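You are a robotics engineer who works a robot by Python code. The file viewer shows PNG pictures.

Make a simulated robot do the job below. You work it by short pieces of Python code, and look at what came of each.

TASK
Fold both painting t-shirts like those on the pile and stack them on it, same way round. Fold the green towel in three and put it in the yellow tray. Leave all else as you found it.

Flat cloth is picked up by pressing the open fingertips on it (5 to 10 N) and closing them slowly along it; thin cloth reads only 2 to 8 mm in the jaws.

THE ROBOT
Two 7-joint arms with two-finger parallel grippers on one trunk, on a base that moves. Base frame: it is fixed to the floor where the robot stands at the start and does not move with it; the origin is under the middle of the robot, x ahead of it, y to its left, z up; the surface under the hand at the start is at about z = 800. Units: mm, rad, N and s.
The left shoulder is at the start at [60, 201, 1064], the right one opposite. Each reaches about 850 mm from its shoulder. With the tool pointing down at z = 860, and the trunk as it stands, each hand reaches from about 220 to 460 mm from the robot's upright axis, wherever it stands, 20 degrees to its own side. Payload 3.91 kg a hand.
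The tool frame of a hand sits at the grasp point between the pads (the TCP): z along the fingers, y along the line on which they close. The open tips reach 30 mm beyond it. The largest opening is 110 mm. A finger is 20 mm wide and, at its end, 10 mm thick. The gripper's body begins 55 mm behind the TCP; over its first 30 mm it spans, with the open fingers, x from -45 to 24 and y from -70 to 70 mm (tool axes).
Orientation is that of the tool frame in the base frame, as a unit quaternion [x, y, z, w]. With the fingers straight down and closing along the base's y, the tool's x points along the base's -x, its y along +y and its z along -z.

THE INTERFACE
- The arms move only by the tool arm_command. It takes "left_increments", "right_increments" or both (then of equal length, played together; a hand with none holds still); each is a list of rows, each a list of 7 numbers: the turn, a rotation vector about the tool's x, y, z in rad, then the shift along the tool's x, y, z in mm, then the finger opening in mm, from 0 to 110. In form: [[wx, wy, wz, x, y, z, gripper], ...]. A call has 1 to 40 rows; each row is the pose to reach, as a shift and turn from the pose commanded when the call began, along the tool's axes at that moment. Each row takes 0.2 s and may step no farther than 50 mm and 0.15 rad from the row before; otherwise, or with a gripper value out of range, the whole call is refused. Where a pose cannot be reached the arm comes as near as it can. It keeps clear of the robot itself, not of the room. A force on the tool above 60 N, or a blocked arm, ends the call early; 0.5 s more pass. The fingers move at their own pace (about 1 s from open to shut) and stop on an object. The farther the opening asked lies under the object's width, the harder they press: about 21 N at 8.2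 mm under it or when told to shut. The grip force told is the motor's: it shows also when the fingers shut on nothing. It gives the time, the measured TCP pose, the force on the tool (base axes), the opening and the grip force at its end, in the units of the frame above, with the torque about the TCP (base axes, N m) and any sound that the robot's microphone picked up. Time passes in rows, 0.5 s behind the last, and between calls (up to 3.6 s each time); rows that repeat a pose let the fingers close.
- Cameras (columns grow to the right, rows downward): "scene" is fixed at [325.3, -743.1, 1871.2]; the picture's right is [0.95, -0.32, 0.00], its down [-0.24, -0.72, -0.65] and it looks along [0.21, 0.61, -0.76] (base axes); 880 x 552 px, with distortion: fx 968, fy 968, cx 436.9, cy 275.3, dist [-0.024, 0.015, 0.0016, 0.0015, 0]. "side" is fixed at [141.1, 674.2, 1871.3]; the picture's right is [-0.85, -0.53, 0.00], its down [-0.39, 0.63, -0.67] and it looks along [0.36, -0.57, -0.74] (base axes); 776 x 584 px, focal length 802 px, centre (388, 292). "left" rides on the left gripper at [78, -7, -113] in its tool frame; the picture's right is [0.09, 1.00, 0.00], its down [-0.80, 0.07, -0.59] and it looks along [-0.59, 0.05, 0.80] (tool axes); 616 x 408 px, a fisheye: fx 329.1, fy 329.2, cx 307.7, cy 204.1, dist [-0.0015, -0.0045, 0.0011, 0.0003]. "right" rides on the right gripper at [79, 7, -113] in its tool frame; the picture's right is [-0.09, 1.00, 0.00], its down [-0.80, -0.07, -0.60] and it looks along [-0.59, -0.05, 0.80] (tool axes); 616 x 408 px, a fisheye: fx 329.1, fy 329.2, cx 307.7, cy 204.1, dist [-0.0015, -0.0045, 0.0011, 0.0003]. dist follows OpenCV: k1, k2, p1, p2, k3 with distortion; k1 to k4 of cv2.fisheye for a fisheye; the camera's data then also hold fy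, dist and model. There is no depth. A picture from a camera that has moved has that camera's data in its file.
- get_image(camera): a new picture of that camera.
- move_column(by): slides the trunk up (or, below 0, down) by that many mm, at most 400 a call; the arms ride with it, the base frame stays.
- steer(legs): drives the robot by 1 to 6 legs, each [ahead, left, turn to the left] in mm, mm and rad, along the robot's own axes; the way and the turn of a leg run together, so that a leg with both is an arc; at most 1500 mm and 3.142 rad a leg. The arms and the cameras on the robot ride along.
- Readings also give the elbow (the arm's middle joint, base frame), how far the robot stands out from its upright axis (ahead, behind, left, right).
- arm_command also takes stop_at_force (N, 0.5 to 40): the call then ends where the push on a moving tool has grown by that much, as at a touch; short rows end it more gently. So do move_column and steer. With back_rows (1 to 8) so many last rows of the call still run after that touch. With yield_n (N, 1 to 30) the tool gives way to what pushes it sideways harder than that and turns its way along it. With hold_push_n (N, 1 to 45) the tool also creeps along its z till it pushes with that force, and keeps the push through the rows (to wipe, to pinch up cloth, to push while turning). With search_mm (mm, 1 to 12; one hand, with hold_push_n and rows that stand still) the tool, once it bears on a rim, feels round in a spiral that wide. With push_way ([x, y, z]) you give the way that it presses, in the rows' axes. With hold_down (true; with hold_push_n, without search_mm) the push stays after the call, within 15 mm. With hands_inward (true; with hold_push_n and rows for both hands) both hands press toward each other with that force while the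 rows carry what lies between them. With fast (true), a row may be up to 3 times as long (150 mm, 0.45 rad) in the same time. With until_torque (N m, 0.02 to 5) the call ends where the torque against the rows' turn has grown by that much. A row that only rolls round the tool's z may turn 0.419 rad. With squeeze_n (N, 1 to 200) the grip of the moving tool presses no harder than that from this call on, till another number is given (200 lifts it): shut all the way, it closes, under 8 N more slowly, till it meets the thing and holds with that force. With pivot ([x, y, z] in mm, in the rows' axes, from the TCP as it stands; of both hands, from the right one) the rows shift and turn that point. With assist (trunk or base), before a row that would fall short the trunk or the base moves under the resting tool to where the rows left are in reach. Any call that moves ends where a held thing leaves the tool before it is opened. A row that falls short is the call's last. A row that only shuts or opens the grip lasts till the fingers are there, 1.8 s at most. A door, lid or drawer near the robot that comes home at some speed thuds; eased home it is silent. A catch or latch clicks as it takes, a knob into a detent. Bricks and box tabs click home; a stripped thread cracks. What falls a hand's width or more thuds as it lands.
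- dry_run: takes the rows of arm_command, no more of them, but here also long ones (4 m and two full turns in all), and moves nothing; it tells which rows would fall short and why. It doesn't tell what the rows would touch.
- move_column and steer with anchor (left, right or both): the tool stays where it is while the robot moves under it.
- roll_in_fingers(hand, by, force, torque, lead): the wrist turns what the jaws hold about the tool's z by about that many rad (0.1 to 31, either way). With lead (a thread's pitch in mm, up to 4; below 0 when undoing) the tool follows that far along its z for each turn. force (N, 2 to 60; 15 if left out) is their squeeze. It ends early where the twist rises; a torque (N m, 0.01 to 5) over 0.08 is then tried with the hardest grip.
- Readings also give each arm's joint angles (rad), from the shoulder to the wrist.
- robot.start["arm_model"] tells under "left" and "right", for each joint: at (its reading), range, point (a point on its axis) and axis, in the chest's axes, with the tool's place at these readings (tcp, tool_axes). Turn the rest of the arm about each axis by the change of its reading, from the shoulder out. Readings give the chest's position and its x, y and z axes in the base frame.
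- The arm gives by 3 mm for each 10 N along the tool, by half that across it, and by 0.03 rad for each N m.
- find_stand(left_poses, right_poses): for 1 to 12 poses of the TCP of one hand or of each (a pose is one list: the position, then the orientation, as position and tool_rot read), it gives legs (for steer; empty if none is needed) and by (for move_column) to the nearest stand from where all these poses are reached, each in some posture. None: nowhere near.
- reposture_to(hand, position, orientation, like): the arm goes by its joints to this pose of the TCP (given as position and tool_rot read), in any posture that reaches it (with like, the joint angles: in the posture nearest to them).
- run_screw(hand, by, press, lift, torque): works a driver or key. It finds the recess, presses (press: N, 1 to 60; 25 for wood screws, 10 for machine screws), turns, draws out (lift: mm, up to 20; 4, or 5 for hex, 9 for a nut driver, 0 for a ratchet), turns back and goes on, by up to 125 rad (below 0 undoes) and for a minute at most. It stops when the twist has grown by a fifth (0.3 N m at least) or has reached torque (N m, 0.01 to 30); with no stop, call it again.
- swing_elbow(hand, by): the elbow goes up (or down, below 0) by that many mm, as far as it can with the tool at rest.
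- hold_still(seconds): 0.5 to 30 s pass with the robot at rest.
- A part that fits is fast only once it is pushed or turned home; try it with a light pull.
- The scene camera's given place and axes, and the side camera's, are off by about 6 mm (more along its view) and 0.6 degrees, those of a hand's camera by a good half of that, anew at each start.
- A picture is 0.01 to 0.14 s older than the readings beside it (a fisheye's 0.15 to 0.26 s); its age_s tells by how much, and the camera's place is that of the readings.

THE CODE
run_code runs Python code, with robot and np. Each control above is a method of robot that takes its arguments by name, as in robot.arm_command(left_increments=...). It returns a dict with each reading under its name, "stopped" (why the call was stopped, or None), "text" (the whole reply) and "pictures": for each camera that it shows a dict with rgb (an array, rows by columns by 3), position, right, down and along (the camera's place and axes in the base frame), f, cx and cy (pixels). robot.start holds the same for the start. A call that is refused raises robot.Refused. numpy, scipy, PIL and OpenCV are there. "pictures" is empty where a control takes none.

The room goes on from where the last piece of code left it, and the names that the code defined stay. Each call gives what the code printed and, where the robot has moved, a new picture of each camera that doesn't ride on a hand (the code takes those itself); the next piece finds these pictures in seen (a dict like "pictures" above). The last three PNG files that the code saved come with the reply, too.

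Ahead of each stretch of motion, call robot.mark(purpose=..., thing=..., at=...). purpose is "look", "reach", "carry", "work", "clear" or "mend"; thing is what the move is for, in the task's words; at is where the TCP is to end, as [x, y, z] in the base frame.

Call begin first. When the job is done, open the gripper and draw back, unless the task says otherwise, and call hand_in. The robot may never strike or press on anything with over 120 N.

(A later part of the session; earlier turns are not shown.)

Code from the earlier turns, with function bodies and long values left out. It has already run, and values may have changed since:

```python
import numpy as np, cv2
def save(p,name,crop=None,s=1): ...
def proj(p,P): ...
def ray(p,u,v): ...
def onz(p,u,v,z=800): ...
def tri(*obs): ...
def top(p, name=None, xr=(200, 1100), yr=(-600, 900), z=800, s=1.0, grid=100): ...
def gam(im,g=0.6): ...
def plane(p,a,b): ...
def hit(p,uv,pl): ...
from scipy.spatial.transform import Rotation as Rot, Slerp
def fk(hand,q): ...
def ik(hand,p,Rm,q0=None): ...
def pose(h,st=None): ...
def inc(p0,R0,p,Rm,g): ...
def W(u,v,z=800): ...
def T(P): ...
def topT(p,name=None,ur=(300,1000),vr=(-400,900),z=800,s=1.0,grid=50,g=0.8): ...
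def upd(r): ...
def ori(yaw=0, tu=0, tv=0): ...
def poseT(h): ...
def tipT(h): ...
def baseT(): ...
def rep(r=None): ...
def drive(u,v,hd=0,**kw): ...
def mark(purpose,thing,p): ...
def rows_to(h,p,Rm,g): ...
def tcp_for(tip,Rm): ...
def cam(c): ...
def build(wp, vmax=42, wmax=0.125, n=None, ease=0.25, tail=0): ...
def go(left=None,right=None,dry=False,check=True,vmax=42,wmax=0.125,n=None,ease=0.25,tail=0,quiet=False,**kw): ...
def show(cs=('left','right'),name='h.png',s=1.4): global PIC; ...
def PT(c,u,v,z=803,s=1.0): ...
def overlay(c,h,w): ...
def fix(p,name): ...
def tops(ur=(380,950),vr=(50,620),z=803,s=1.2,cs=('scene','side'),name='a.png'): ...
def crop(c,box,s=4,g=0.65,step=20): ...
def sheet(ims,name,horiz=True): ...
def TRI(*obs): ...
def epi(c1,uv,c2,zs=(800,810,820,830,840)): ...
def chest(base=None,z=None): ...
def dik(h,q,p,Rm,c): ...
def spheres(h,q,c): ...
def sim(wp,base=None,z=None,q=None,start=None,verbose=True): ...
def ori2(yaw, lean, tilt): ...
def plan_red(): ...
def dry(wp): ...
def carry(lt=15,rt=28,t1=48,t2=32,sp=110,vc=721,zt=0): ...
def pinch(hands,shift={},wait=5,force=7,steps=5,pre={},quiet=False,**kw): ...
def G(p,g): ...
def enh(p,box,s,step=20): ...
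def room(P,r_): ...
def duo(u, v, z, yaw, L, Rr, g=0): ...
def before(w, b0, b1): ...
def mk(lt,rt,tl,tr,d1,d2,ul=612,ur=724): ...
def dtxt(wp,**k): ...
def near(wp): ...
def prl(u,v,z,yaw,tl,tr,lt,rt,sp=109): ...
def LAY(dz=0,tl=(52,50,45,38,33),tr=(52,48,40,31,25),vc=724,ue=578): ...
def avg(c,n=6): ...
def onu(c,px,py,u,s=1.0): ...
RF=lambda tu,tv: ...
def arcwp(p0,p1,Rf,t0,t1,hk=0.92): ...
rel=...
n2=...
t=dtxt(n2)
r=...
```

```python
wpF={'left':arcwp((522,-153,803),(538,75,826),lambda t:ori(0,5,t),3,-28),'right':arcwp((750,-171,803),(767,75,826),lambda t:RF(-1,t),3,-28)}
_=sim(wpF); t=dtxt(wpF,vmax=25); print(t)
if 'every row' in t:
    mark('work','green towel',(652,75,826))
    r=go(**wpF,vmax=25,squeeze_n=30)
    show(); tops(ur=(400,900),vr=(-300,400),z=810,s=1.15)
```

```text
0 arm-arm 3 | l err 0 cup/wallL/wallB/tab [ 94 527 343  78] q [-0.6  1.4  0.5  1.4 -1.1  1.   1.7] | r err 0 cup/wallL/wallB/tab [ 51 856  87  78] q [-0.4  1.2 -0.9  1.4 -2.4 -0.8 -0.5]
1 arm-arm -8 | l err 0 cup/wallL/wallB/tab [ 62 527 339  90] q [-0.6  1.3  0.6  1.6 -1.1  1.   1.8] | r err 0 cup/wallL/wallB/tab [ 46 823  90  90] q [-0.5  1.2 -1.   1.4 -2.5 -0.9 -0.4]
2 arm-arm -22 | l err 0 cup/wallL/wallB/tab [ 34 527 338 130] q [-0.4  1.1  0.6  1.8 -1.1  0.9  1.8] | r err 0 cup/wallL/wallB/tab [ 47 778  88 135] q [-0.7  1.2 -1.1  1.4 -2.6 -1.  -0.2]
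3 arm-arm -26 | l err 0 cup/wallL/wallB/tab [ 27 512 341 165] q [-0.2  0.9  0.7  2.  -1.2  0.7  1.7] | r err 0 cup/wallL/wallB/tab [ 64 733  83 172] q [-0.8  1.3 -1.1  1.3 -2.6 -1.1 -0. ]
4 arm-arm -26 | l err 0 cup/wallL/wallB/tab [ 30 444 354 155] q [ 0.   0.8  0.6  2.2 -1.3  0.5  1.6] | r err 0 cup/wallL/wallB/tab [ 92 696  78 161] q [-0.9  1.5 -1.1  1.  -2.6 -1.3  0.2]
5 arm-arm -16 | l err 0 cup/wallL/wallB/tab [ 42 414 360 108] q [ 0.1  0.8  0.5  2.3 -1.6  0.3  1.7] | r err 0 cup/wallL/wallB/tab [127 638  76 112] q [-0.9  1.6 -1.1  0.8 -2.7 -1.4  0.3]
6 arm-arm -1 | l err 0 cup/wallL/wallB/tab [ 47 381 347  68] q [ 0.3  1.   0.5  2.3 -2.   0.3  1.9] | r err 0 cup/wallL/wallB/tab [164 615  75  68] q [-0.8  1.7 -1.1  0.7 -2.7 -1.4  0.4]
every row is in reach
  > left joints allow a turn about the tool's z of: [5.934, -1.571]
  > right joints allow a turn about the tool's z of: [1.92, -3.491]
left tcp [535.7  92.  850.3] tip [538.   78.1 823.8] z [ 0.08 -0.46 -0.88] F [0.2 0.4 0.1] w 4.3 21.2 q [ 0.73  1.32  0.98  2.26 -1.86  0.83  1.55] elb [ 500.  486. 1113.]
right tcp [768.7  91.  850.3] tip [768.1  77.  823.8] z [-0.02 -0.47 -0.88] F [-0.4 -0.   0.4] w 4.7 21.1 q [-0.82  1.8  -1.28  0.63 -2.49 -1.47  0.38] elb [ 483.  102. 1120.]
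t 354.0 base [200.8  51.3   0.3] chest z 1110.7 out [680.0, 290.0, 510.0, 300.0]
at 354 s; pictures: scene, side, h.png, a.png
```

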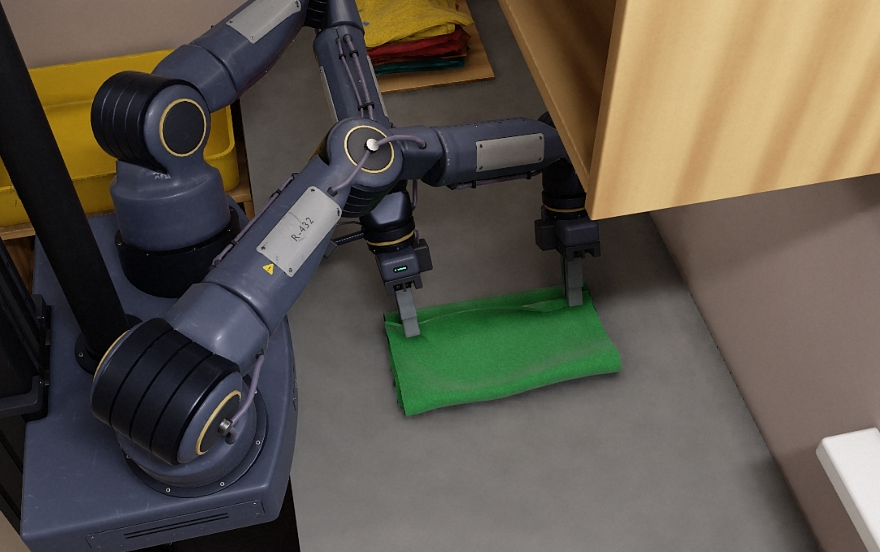

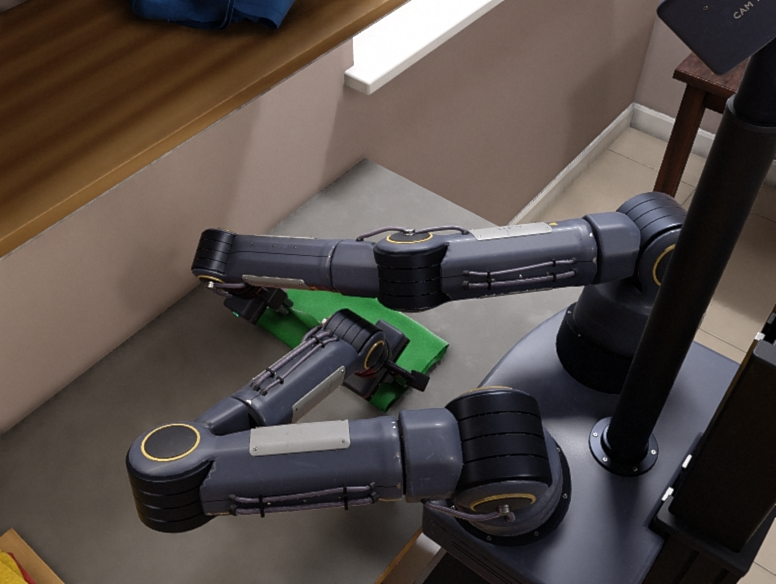

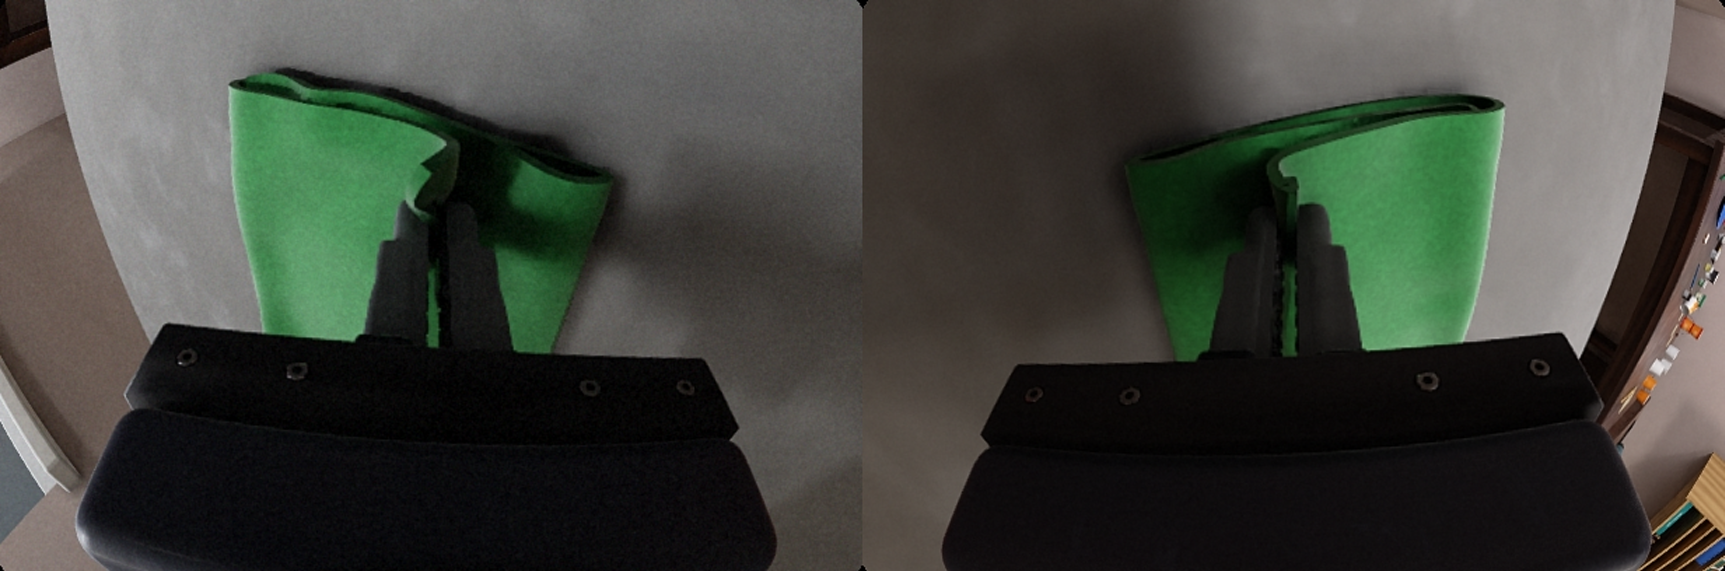

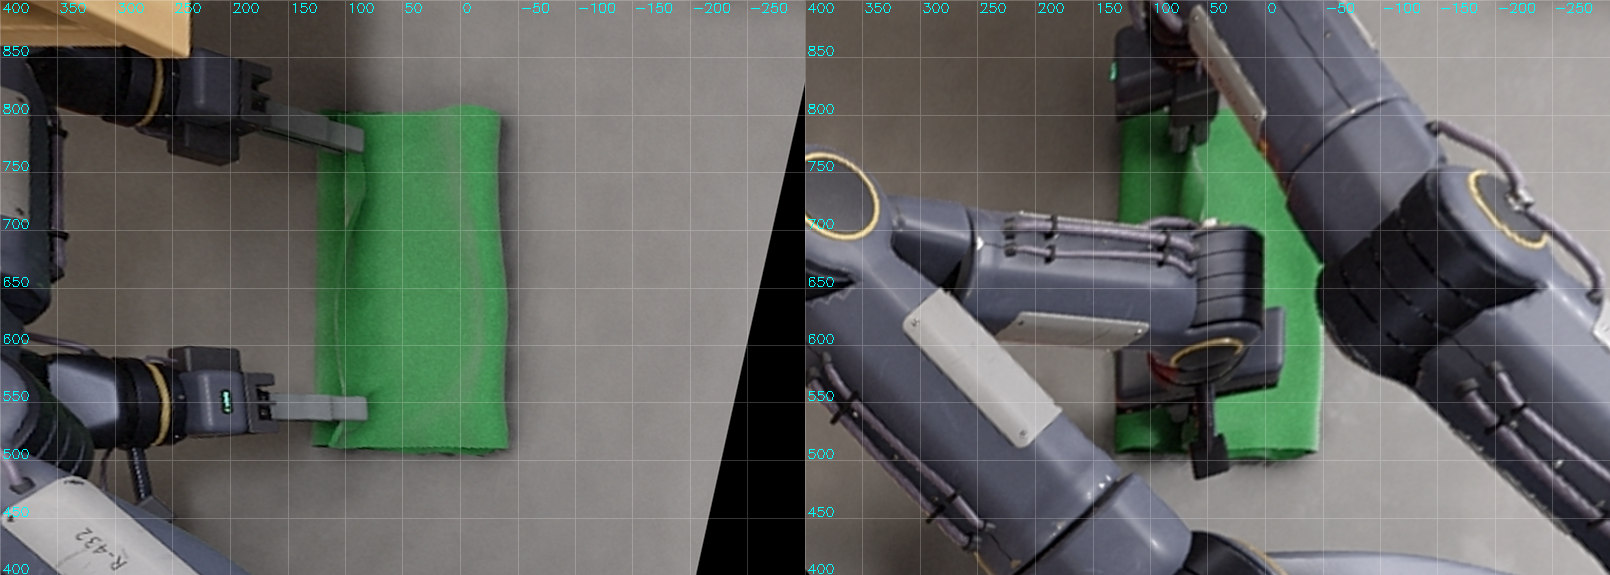

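```python
rel={'left':[((538,78,824),ori(0,5,-28),13),((538,90,825),ori(0,5,-26),19),((538,111,841),ori(0,5,-22),26)],
     'right':[((768,78,824),RF(-1,-28),13),((768,90,825),RF(-1,-26),19),((768,111,841),RF(-1,-22),26)]}
for yl in (90,-90):
    n3={'left':[((532,100,868),ori(yl*0.35,5,-12),36),((520,55,866),ori(yl*0.85,4,-2),48),((516,43,848),ori(yl,3,0),48)],
        'right':[((772,100,868),ori(150,-1,-12),36),((784,55,866),ori(103,-2,-2),48),((787,43,848),ori(90,-3,0),48)]}
    def pairT(u,v,z,yaw,sp=236,lean=0):
        d=Rot.from_euler('z',yaw,degrees=True).apply([sp/2,0,0]); c=np.array([u,v,z],float); Rz=Rot.from_euler('z',yaw,degrees=True).as_matrix()
        return (c-d,Rz@ori(yl,3+lean,0),0),(c+d,Rz@ori(90,-3-lean,0),0)
    ps=[pairT(651,43,812,0),pairT(645,45,900,-10,lean=8),pairT(635,50,920,-50,lean=10),pairT(630,51,920,-90,lean=10)]
    W_={'left':rel['left']+n3['left']+[p[0] for p in ps],'right':rel['right']+n3['right']+[p[1] for p in ps]}
    print(yl); _=sim(W_); print(dtxt(W_,n=40))
sheet([enh(avg('scene'),(0,20,280,280),4)],'a.png')
```

```text
90
0 arm-arm -4 | l err 0 cup/wallL/wallB/tab [208 291 357  66] q [ 0.7  1.3  1.   2.3 -1.9  0.8  1.6] | r err 0 cup/wallL/wallB/tab [210 611  72  66] q [-0.8  1.8 -1.3  0.6 -2.5 -1.5  0.4]
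1 arm-arm -3 | l err 0 cup/wallL/wallB/tab [204 287 359  66] q [ 0.7  1.3  1.   2.3 -1.8  0.8  1.5] | r err 0 cup/wallL/wallB/tab [208 607  74  66] q [-0.8  1.8 -1.3  0.6 -2.5 -1.5  0.4]
2 arm-arm -3 | l err 0 cup/wallL/wallB/tab [181 284 359  72] q [ 0.7  1.2  1.   2.3 -1.8  0.9  1.5] | r err 0 cup/wallL/wallB/tab [196 601  73  72] q [-0.8  1.8 -1.2  0.6 -2.4 -1.5  0.4]
3 arm-arm -33 | l err 0 cup/wallL/wallB/tab [142 288 346  96] q [ 0.5  1.2  1.1  2.3 -1.6  1.1  2.2] | r err 0 cup/wallL/wallB/tab [165 607  72  96] q [-0.9  1.6 -1.2  0.8 -2.3 -1.4  0.7]
4 arm-arm -45 | l err 38 cup/wallL/wallB/tab [127 341 295 130] q [ 0.3  1.4  1.1  2.2 -1.6  1.4  3. ] | r err 0 cup/wallL/wallB/tab [144 661  82 132] q [-0.8  1.6 -1.3  1.  -2.1 -1.3  1.3]
5 arm-arm -36 | l err 64 cup/wallL/wallB/tab [224 417 295  56] q [ 0.4  2.   1.5  2.1 -2.   2.   3. ] | r err 0 cup/wallL/wallB/tab [145 697  77 120] q [-0.8  1.6 -1.3  1.  -2.1 -1.3  1.5]
6 arm-arm -28 | l err 59 cup/wallL/wallB/tab [257 448 331  49] q [ 0.5  2.   1.4  2.  -2.1  2.   3. ] | r err 0 cup/wallL/wallB/tab [149 693  80  84] q [-0.8  1.7 -1.2  1.1 -2.  -1.2  1.4]
7 arm-arm -47 | l err 43 cup/wallL/wallB/tab [221 439 309  50] q [ 0.4  1.8  1.5  2.2 -1.9  2.   3. ] | r err 0 cup/wallL/wallB/tab [121 696  88  94] q [-0.8  1.5 -1.3  1.  -2.1 -1.5  1.6]
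8 arm-arm -43 | l err 17 cup/wallL/wallB/tab [187 322 312 124] q [ 0.7  1.7  1.7  2.3 -1.7  1.9  2.2] | r err 0 cup/wallL/wallB/tab [102 717  94 166] q [-0.8  1.4 -1.4  1.4 -2.  -1.5  1.9]
9 arm-arm 41 | l err 0 cup/wallL/wallB/tab [171 307 255 130] q [ 0.8  1.6  1.7  1.9 -1.6  1.8  1.1] | r err 0 cup/wallL/wallB/tab [104 690 162 182] q [-1.   1.4 -1.5  1.9 -1.8 -1.3  2.3]
Traceback (most recent call last):
  File "code137", line 11, in <module>
    print(yl); _=sim(W_); print(dtxt(W_,n=40))
                                ~~~~^^^^^^^^^
  File "code98", line 5, in dtxt
    return robot.dry_run(**build(wp,k.get('vmax',42),k.get('wmax',0.125),k.get('n'),0.25,0))['text']
           ~~~~~~~~~~~~~^^^^^^^^^^^^^^^^^^^^^^^^^^^^^^^^^^^^^^^^^^^^^^^^^^^^^^^^^^^^^^^^^^^^
Refused: the rows must be a list of 1 to 40 entries
at 354 s; pictures: none, as the robot has not moved
```

```python
yl=-90
n3={'left':[((532,100,868),ori(yl*0.35,5,-12),36),((520,55,866),ori(yl*0.85,4,-2),48),((516,43,848),ori(yl,3,0),48)],
    'right':[((772,100,868),ori(150,-1,-12),36),((784,55,866),ori(103,-2,-2),48),((787,43,848),ori(90,-3,0),48)]}
ps=[pairT(651,43,812,0),pairT(645,45,900,-10,lean=8),pairT(635,50,920,-50,lean=10),pairT(630,51,920,-90,lean=10)]
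W_={'left':rel['left']+n3['left']+[p[0] for p in ps],'right':rel['right']+n3['right']+[p[1] for p in ps]}
_=sim(W_); print(dry(W_))
sheet([enh(avg('scene'),(0,20,280,280),4)],'a.png')
```

```text
0 arm-arm -4 | l err 0 cup/wallL/wallB/tab [208 291 357  66] q [ 0.7  1.3  1.   2.3 -1.9  0.8  1.6] | r err 0 cup/wallL/wallB/tab [210 611  72  66] q [-0.8  1.8 -1.3  0.6 -2.5 -1.5  0.4]
1 arm-arm -3 | l err 0 cup/wallL/wallB/tab [204 287 359  66] q [ 0.7  1.3  1.   2.3 -1.8  0.8  1.5] | r err 0 cup/wallL/wallB/tab [208 607  74  66] q [-0.8  1.8 -1.3  0.6 -2.5 -1.5  0.4]
2 arm-arm -3 | l err 0 cup/wallL/wallB/tab [181 284 359  72] q [ 0.7  1.2  1.   2.3 -1.8  0.9  1.5] | r err 0 cup/wallL/wallB/tab [196 601  73  72] q [-0.8  1.8 -1.2  0.6 -2.4 -1.5  0.4]
3 arm-arm -33 | l err 0 cup/wallL/wallB/tab [122 290 347  97] q [ 0.5  1.1  1.   2.3 -1.6  1.   1.1] | r err 0 cup/wallL/wallB/tab [165 607  72  96] q [-0.9  1.6 -1.2  0.8 -2.3 -1.4  0.7]
4 arm-arm -43 | l err 0 cup/wallL/wallB/tab [101 347 302 137] q [ 0.2  1.2  1.   2.2 -1.5  1.2  0.5] | r err 0 cup/wallL/wallB/tab [144 661  82 132] q [-0.8  1.6 -1.3  1.  -2.1 -1.3  1.3]
5 arm-arm -43 | l err 0 cup/wallL/wallB/tab [103 433 292 120] q [ 0.1  1.3  0.9  2.1 -1.6  1.2  0.3] | r err 0 cup/wallL/wallB/tab [145 697  77 120] q [-0.8  1.6 -1.3  1.  -2.1 -1.3  1.5]
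6 arm-arm -38 | l err 0 cup/wallL/wallB/tab [115 455 287  84] q [ 0.1  1.3  0.9  2.  -1.6  1.2  0.2] | r err 0 cup/wallL/wallB/tab [149 693  80  84] q [-0.8  1.7 -1.2  1.1 -2.  -1.2  1.4]
7 arm-arm -47 | l err 0 cup/wallL/wallB/tab [ 74 422 289  94] q [ 0.2  1.1  1.   2.2 -1.6  1.2  0.1] | r err 0 cup/wallL/wallB/tab [121 696  88  94] q [-0.8  1.5 -1.3  1.  -2.1 -1.5  1.6]
8 arm-arm -43 | l err 0 cup/wallL/wallB/tab [ 76 303 324 166] q [ 0.6  1.   1.2  2.3 -1.4  1.1 -1. ] | r err 0 cup/wallL/wallB/tab [102 717  94 166] q [-0.8  1.4 -1.4  1.4 -2.  -1.5  1.9]
9 arm-arm 41 | l err 0 cup/wallL/wallB/tab [123 283 214 182] q [ 0.7  1.1  1.3  1.9 -1.3  1.3 -2.1] | r err 0 cup/wallL/wallB/tab [104 690 162 182] q [-1.   1.4 -1.5  1.9 -1.8 -1.3  2.3]
left hand would fall short: row 4, 5, 6 (row 4: the arm would meet the other arm; short by 12.0 mm and 0.209 rad; the last pose is in reach with the trunk moved by -200.0 mm; with assist the robot looks for a place from which the rows are in reach)
at 354 s; pictures: scene, side, a.png
```

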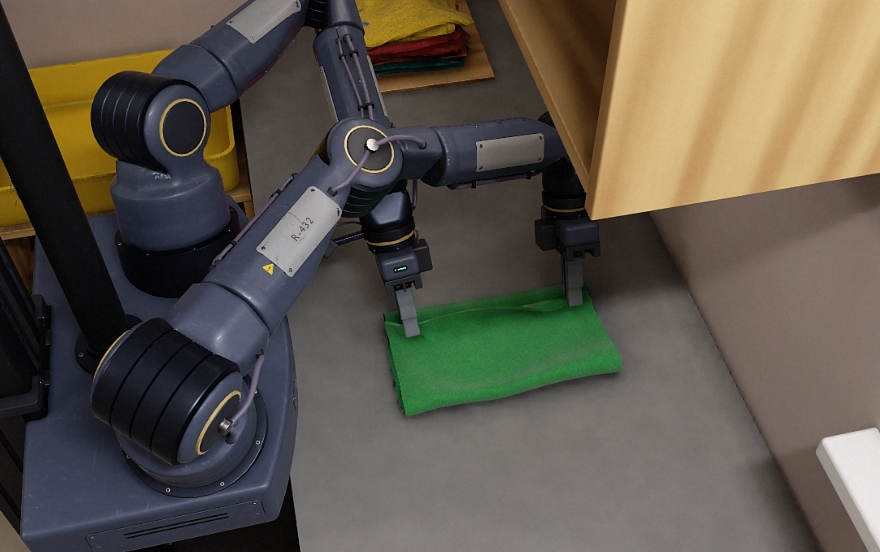

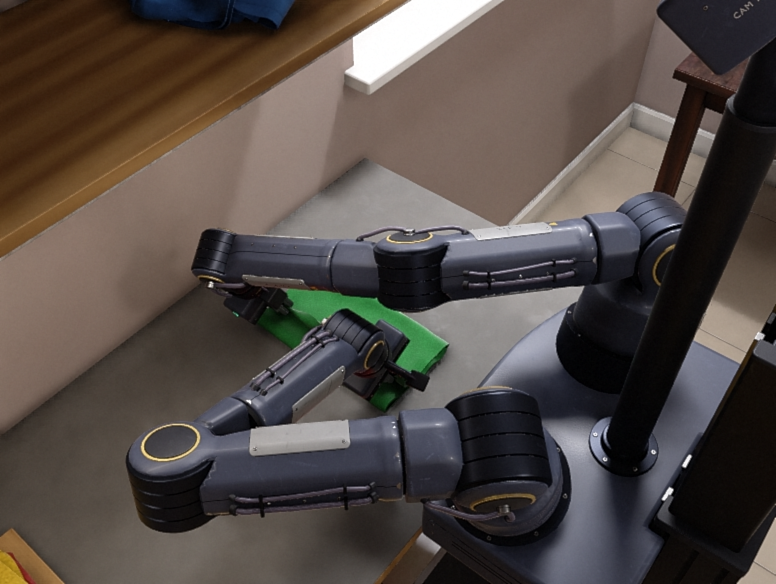

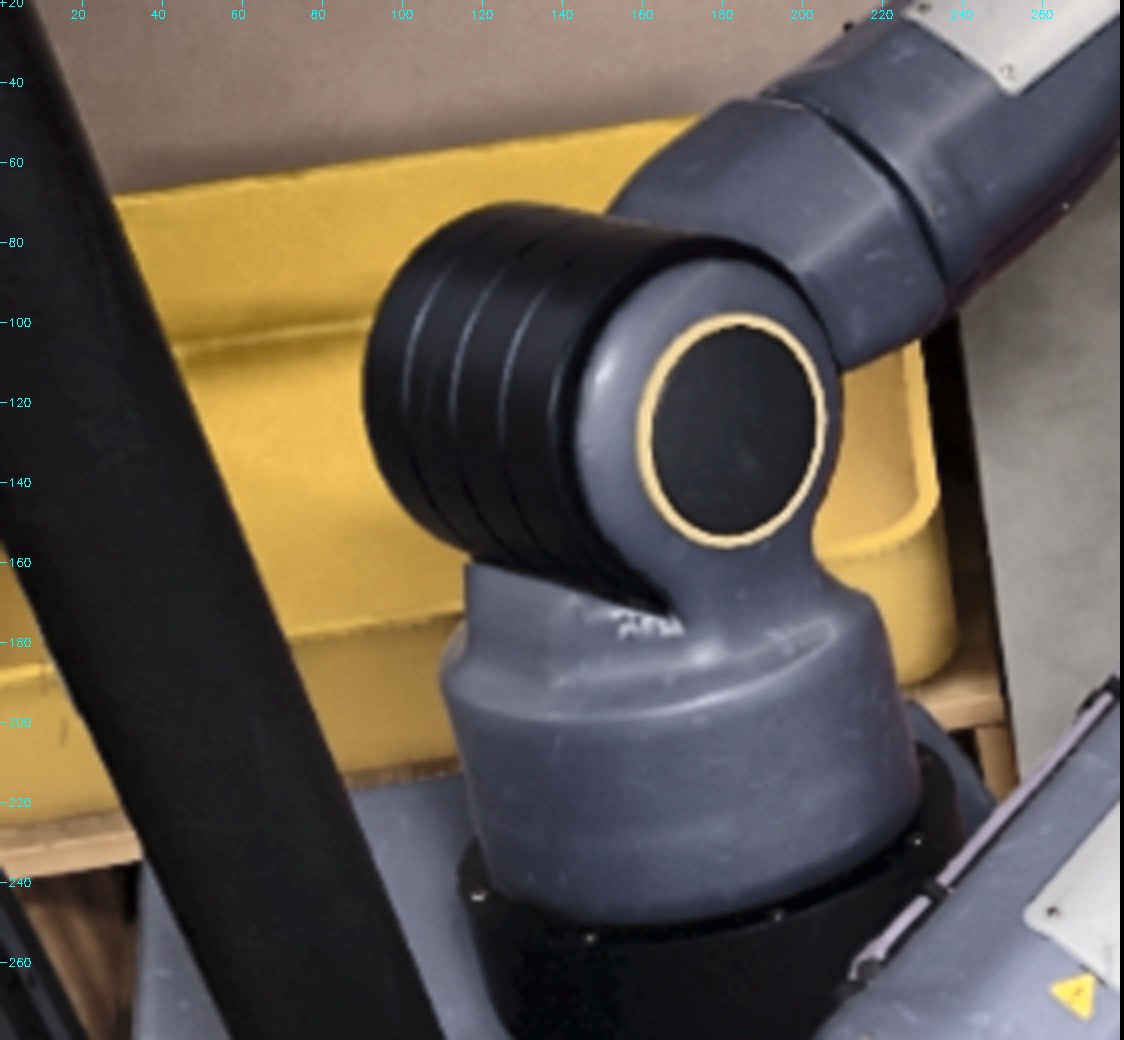

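```python
for z in (660,):
    print('near bottom',PT('scene',2,226,z),PT('scene',100,211,z),PT('scene',228,189,z),'shelf edge',PT('scene',2,233,z),PT('scene',248,194,z))
for z in (740,750,760): print(z,'near rim',PT('scene',2,186,z),PT('scene',100,174,z),PT('scene',215,157,z),'right rim',PT('scene',233,140,z),PT('scene',229,105,z),'far rim',PT('scene',30,68,z),PT('scene',170,48,z))
print('far floor edge',PT('scene',45,107,666),PT('scene',90,100,666))
for tl,tr in [(-10,8),(-14,10),(-18,14)]:
    def pairT(u,v,z,yaw,sp=236,lean=0,k=1):
        d=Rot.from_euler('z',yaw,degrees=True).apply([sp/2,0,0]); c=np.array([u,v,z],float); Rz=Rot.from_euler('z',yaw,degrees=True).as_matrix()
        return (c-d,Rz@ori(-90,3+lean,tl*k),0),(c+d,Rz@ori(90,-3-lean,tr*k),0)
    n3={'left':[((532,105,868),ori(-30,5,-20),36),((520,58,866),ori(-76,4,tl-2),48),((516,43,848),ori(-90,3,tl),48),((516,43,822),ori(-90,3,tl),48)],
        'right':[((772,95,868),ori(150,-1,-10),36),((784,52,866),ori(103,-2,tr-3),48),((787,43,848),ori(90,-3,tr),48),((787,43,822),ori(90,-3,tr),48)]}
    W_={h:rel[h]+n3[h] for h in rel}
    print(tl,tr,near(W_)[0],dtxt(W_,vmax=30)[:150])
```

```text
near bottom [-79.7 574.4 660. ] [ 86.1 573.8 660. ] [309.1 579.3 660. ] shelf edge [-78.6 557.4 660. ] [342.7 559.  660. ]
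740 near rim [-54.1 585.7 740. ] [106.8 578.8 740. ] [299.9 578.1 740. ] right rim [333.6 614.9 740. ] [334.1 710.9 740. ] far rim [-24.7 902.7 740. ] [236.5 906.  740. ]
750 near rim [-50.  574.4 750. ] [109.5 567.5 750. ] [300.8 566.9 750. ] right rim [334.2 603.3 750. ] [334.8 698.5 750. ] far rim [-20.9 888.6 750. ] [238.  891.8 750. ]
760 near rim [-45.9 563.  760. ] [112.1 556.3 760. ] [301.7 555.6 760. ] right rim [334.8 591.7 760. ] [335.4 686.  760. ] far rim [-17.1 874.5 760. ] [239.5 877.6 760. ]
far floor edge [-18.1 875.9 666. ] [ 66.8 877.9 666. ]
-10 8 0 every row is in reach
-14 10 11 every row is in reach
-18 14 31 every row is in reach
at 354 s; pictures: scene, side
```

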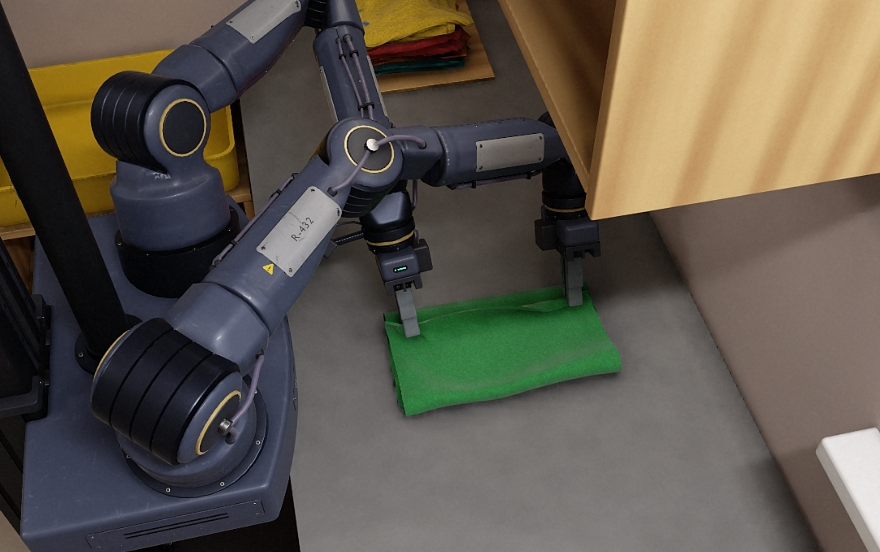

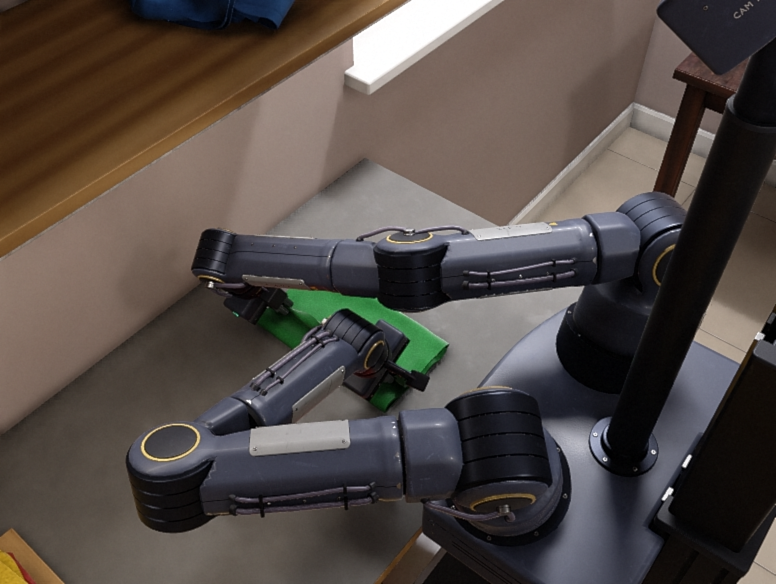

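```python
tl,tr=-12,9
n3={'left':[((532,105,868),ori(-30,5,-20),36),((520,58,866),ori(-76,4,tl-2),48),((517,43,850),ori(-90,3,tl),50)],
    'right':[((772,95,868),ori(150,-1,-10),36),((784,52,866),ori(103,-2,tr-3),48),((787,43,850),ori(90,-3,tr),50)]}
mark('clear','green towel',(653,111,841))
r=go(**rel,vmax=12,n=7,quiet=True)
mark('reach','green towel',(652,43,850))
r=go(**n3,vmax=30)
show(); tops(ur=(440,860),vr=(-120,200),z=815,s=2)
```

```text
> left joints allow a turn about the tool's z of: [3.142, -2.793]
  > right joints allow a turn about the tool's z of: [1.571, -4.712]
left tcp [516.1  48.3 879. ] tip [517.5  42.1 849.7] z [ 0.05 -0.21 -0.98] F [-0.1  0.5 -0.2] w 48.0 0.0 q [ 0.3   1.24  0.96  2.2  -1.65  1.04  0.24] elb [ 561.  379. 1184.]
right tcp [788.   37.3 879.4] tip [786.4  42.1 849.8] z [-0.05  0.16 -0.99] F [ 0.1 -0.4  0.4] w 48.7 0.0 q [-0.72  1.54 -1.22  1.06 -1.98 -1.27  1.34] elb [ 511.   57. 1199.]
t 360.0 base [200.7  51.3   0.3] chest z 1111.4 out [650.0, 290.0, 400.0, 300.0]
at 360 s; pictures: scene, side, h.png, a.png
```

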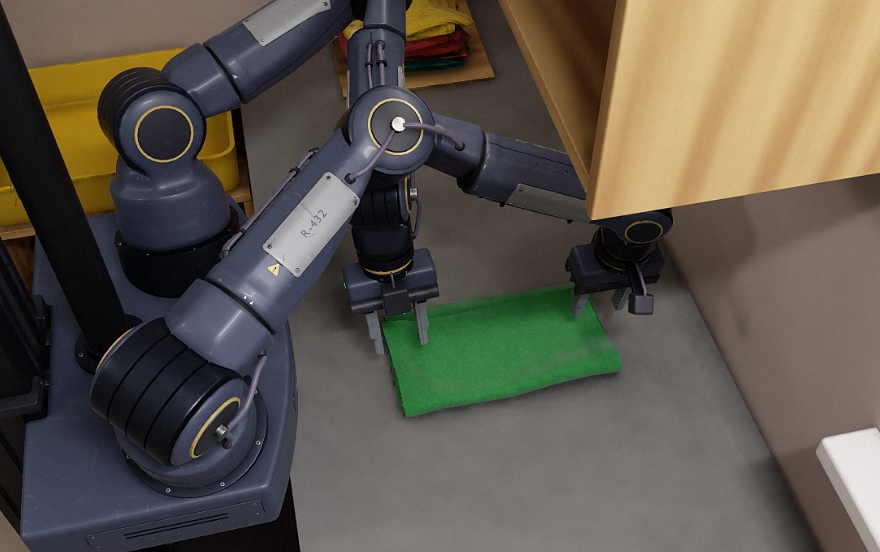

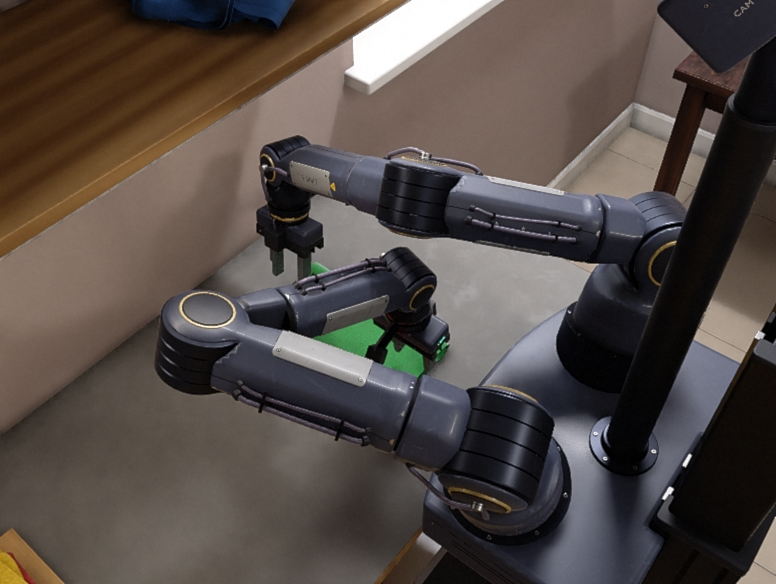

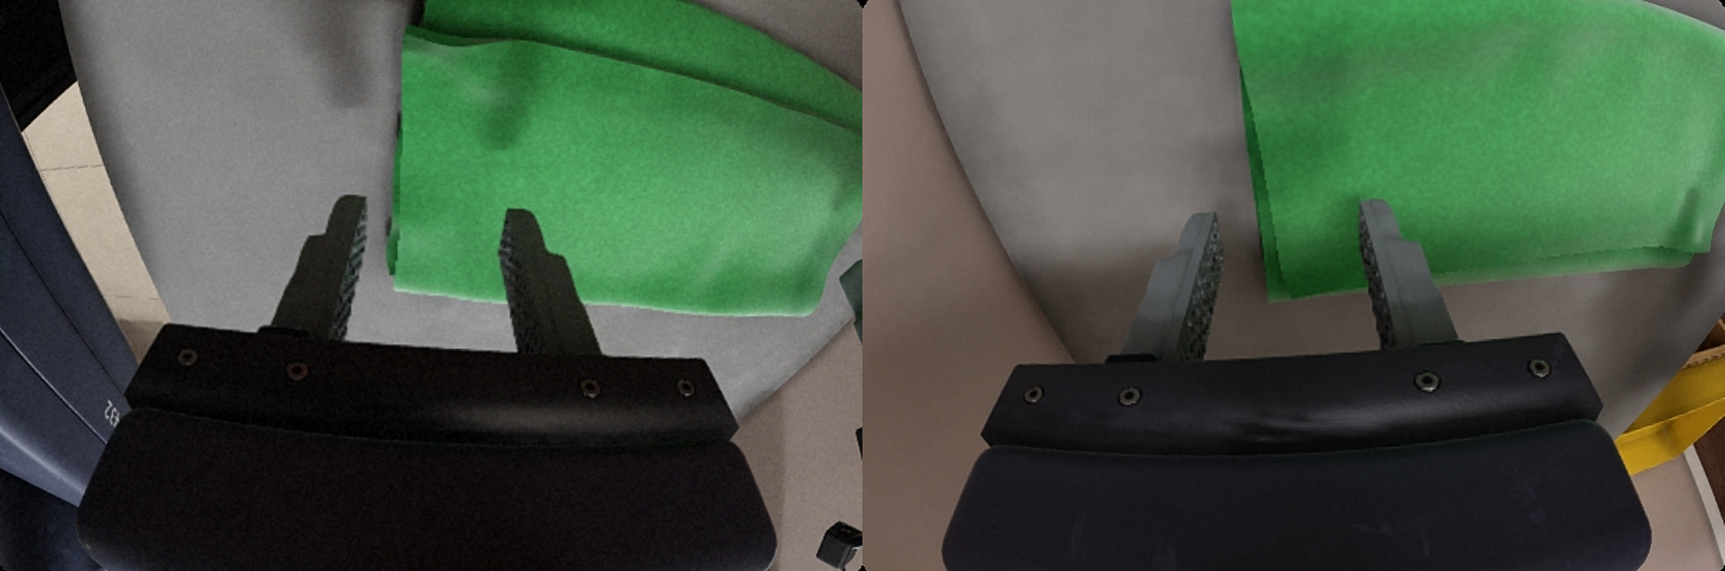

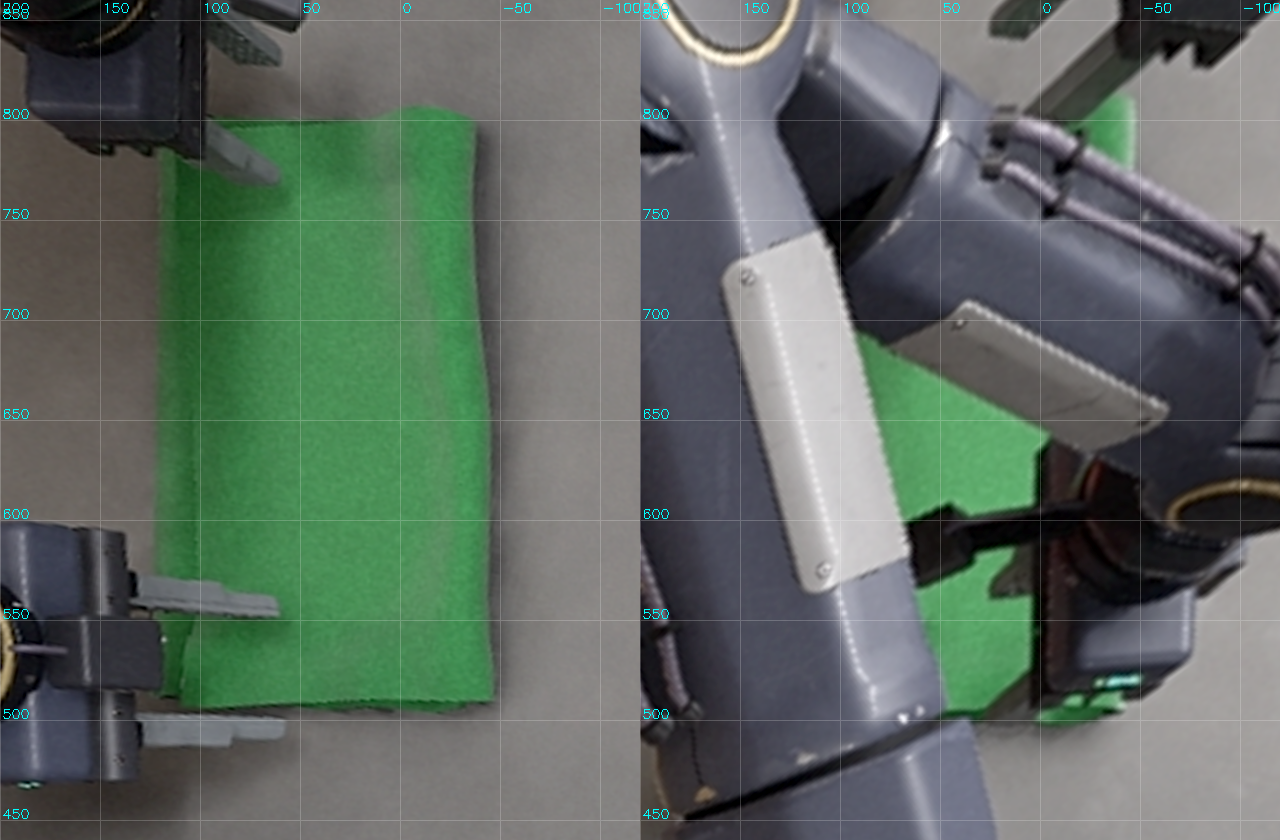

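```python
r=go(left=[((517,43,824),ori(-90,7,tl),50)],right=[((786,43,824),ori(90,-7,tr),50)],quiet=True,vmax=20)
if r is not None:
    r=pinch(['left','right'],shift={'left':(17,0,0),'right':(-17,0,0)},wait=7)
show()
```

```text
> left joints allow a turn about the tool's z of: [3.491, -2.967]
  > right joints allow a turn about the tool's z of: [1.571, -4.712]
left tcp [530.5  45.8 838.6] tip [534.   39.4 809.5] z [ 0.12 -0.21 -0.97] F [-3.7  0.2  5.5] w 10.5 19.9 q [ 0.28  1.31  0.84  2.17 -1.86  0.99  0.33] elb [ 571.  367. 1163.]
right tcp [772.   41.5 836.7] tip [768.4  46.2 807.3] z [-0.12  0.16 -0.98] F [ 4.9 -0.4  6.6] w 11.2 21.7 q [-0.69  1.61 -1.18  1.04 -1.97 -1.27  1.35] elb [ 517.   57. 1174.]
t 364.3 base [200.8  51.3   0.3] chest z 1111.5 out [650.0, 290.0, 390.0, 300.0]
at 364 s; pictures: scene, side, h.png
```

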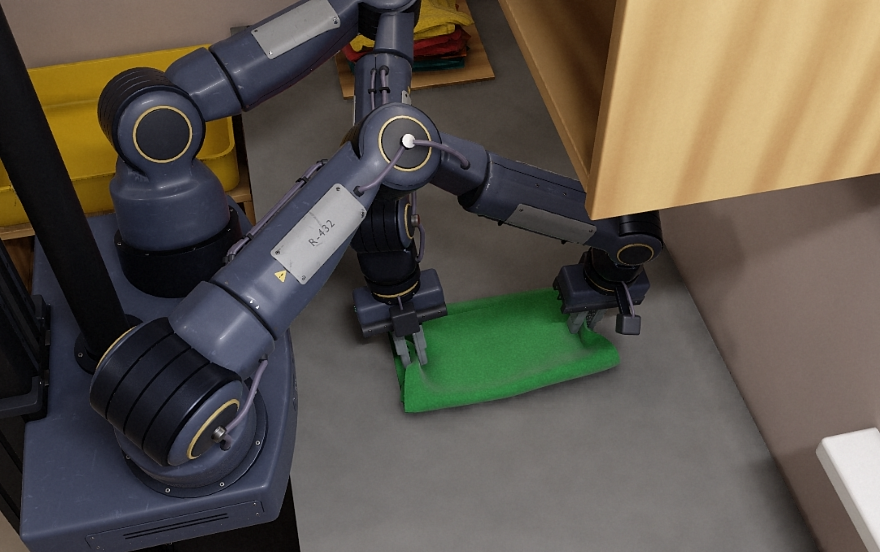

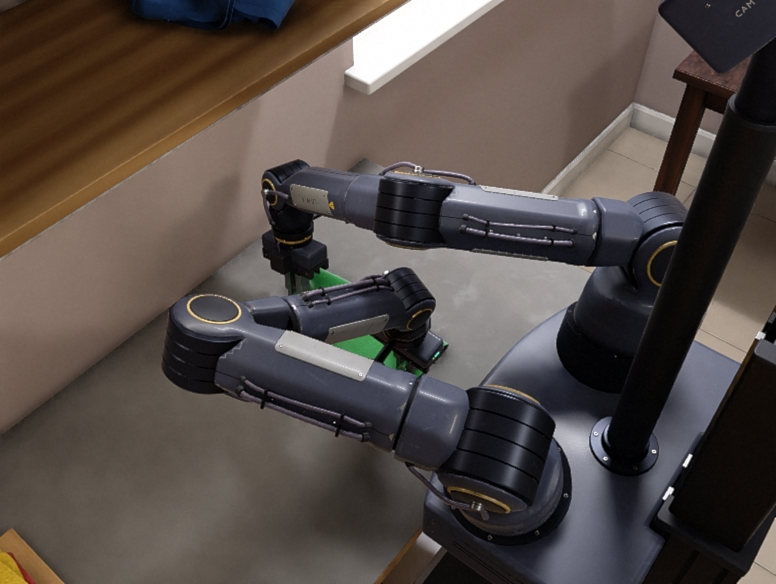

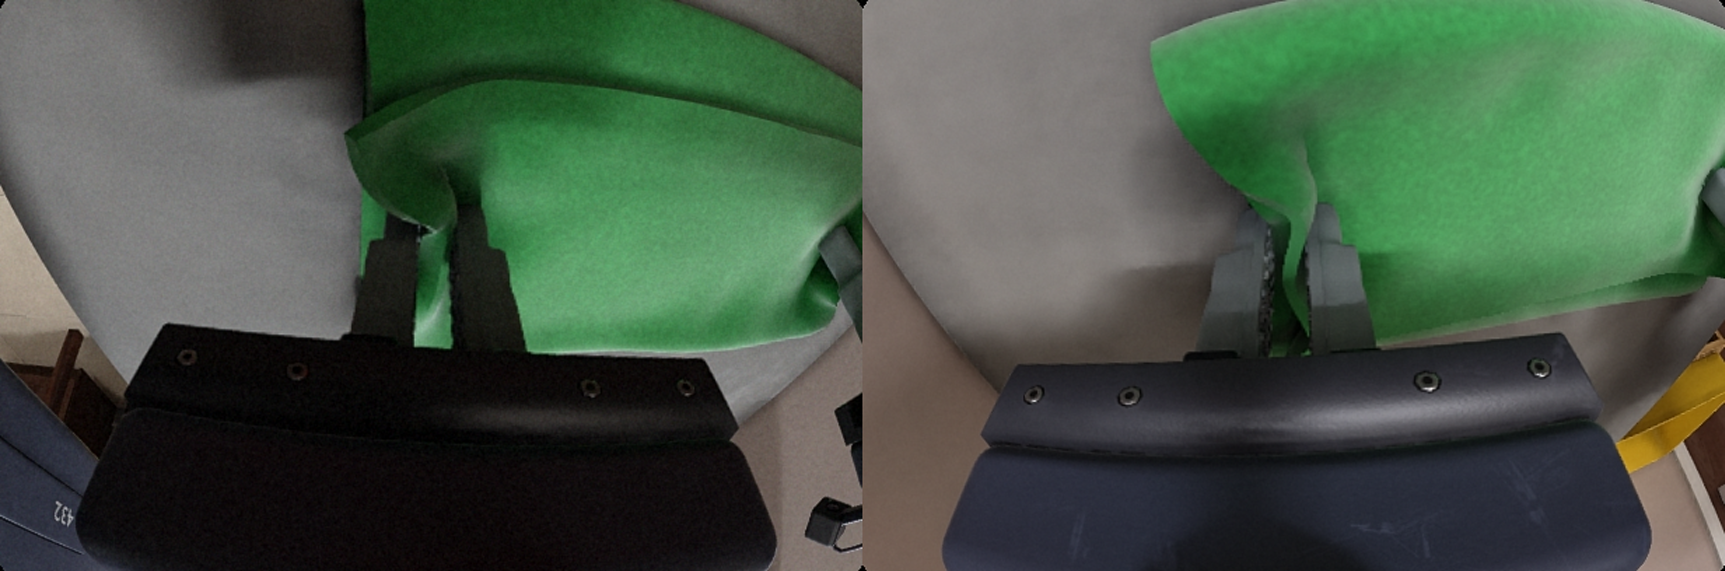

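```python
sheet([enh(avg('left'),(220,40,400,260),4),enh(avg('right'),(190,20,400,260),3.7)],'a.png')
sA=avg('scene'); sheet([enh(sA,(370,320,470,425),7),enh(sA,(540,290,640,395),7)],'b.png')
```

```text
at 364 s; pictures: a.png, b.png
```

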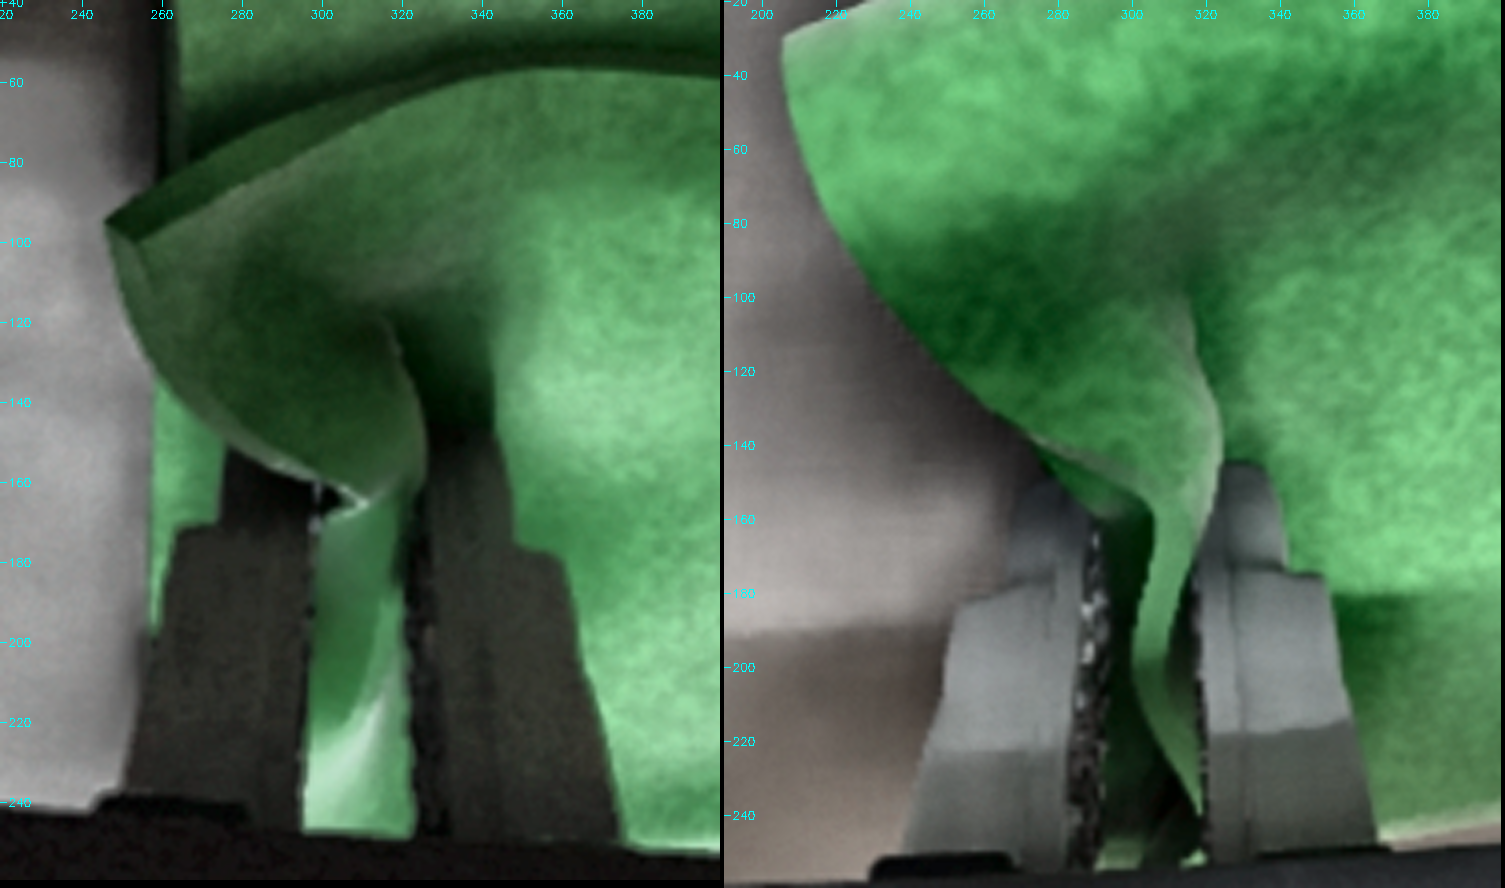

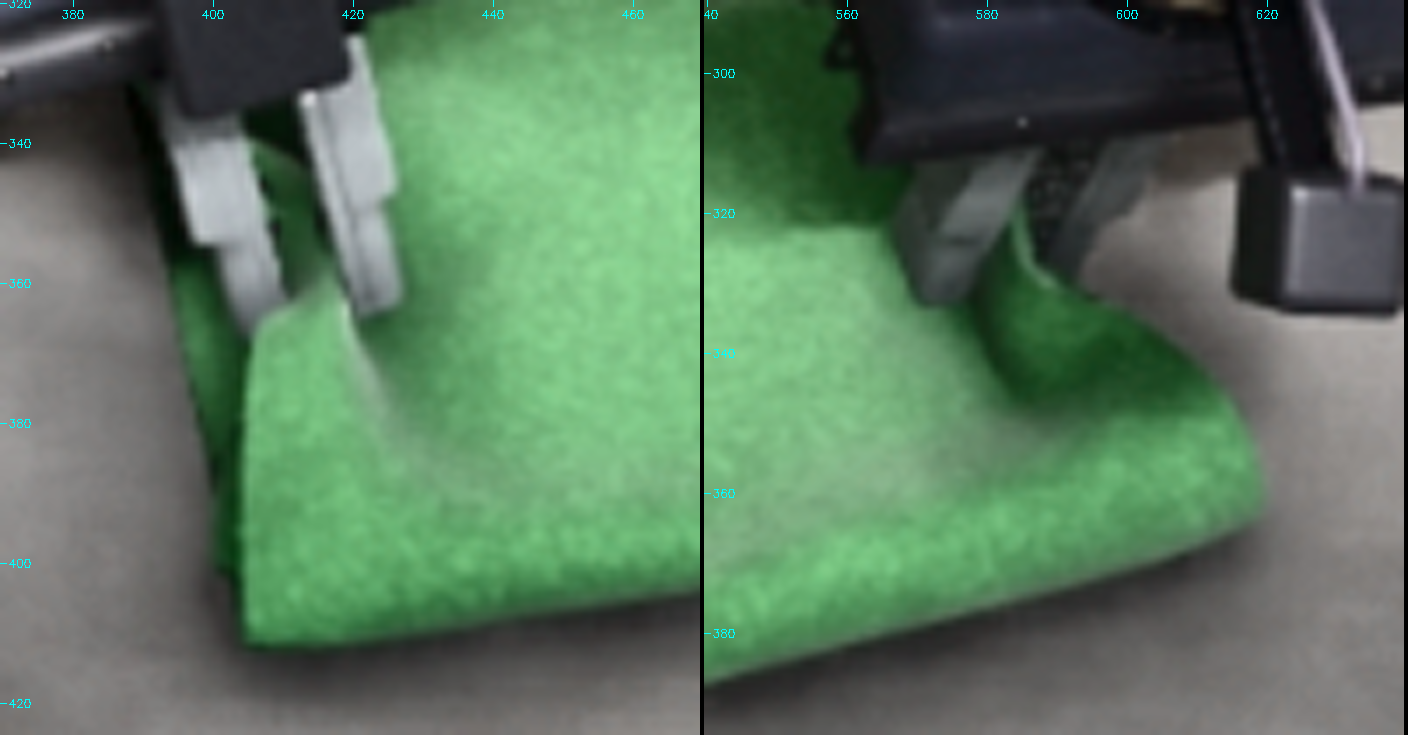

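```python
mark('mend','green towel',(533,42,806))
wl=[((530,40,816),ori(-90,9,-11),24),((521,41,830),ori(-90,14,-9),44),((515,42,828),ori(-90,17,-7),50)]
_=sim({'left':wl})
r=go(left=wl,vmax=10)
show(); sheet([enh(avg('left'),(200,20,420,260),3.5),enh(avg('scene'),(360,310,470,425),7)],'a.png')
```

```text
0 arm-arm 6 | l err 0 cup/wallL/wallB/tab [134 412 297  79] q [ 0.2  1.3  0.8  2.2 -1.9  1.   0.4]
1 arm-arm -1 | l err 0 cup/wallL/wallB/tab [122 424 293  83] q [ 0.2  1.3  0.8  2.3 -2.   1.1  0.5]
2 arm-arm -1 | l err 0 cup/wallL/wallB/tab [122 444 288  85] q [ 0.1  1.3  0.8  2.3 -2.   1.2  0.6]
  > left joints allow a turn about the tool's z of: [1.745, -0.873]
left tcp [508.   45.6 854.9] tip [516.8  42.1 826.4] z [ 0.29 -0.12 -0.95] F [0.2 0.3 0.1] w 49.9 0.2 q [ 0.11  1.31  0.82  2.29 -2.02  1.2   0.64] elb [ 581.  318. 1181.]
right tcp [772.2  41.5 836.7] tip [768.5  46.2 807.3] z [-0.12  0.16 -0.98] F [ 3.6 -0.4  6.6] w 11.2 21.4 q [-0.69  1.61 -1.18  1.04 -1.98 -1.27  1.35] elb [ 518.   57. 1174.]
t 365.7 base [200.8  51.3   0.3] chest z 1111.4 out [650.0, 290.0, 350.0, 300.0]
at 366 s; pictures: scene, side, h.png, a.png
```

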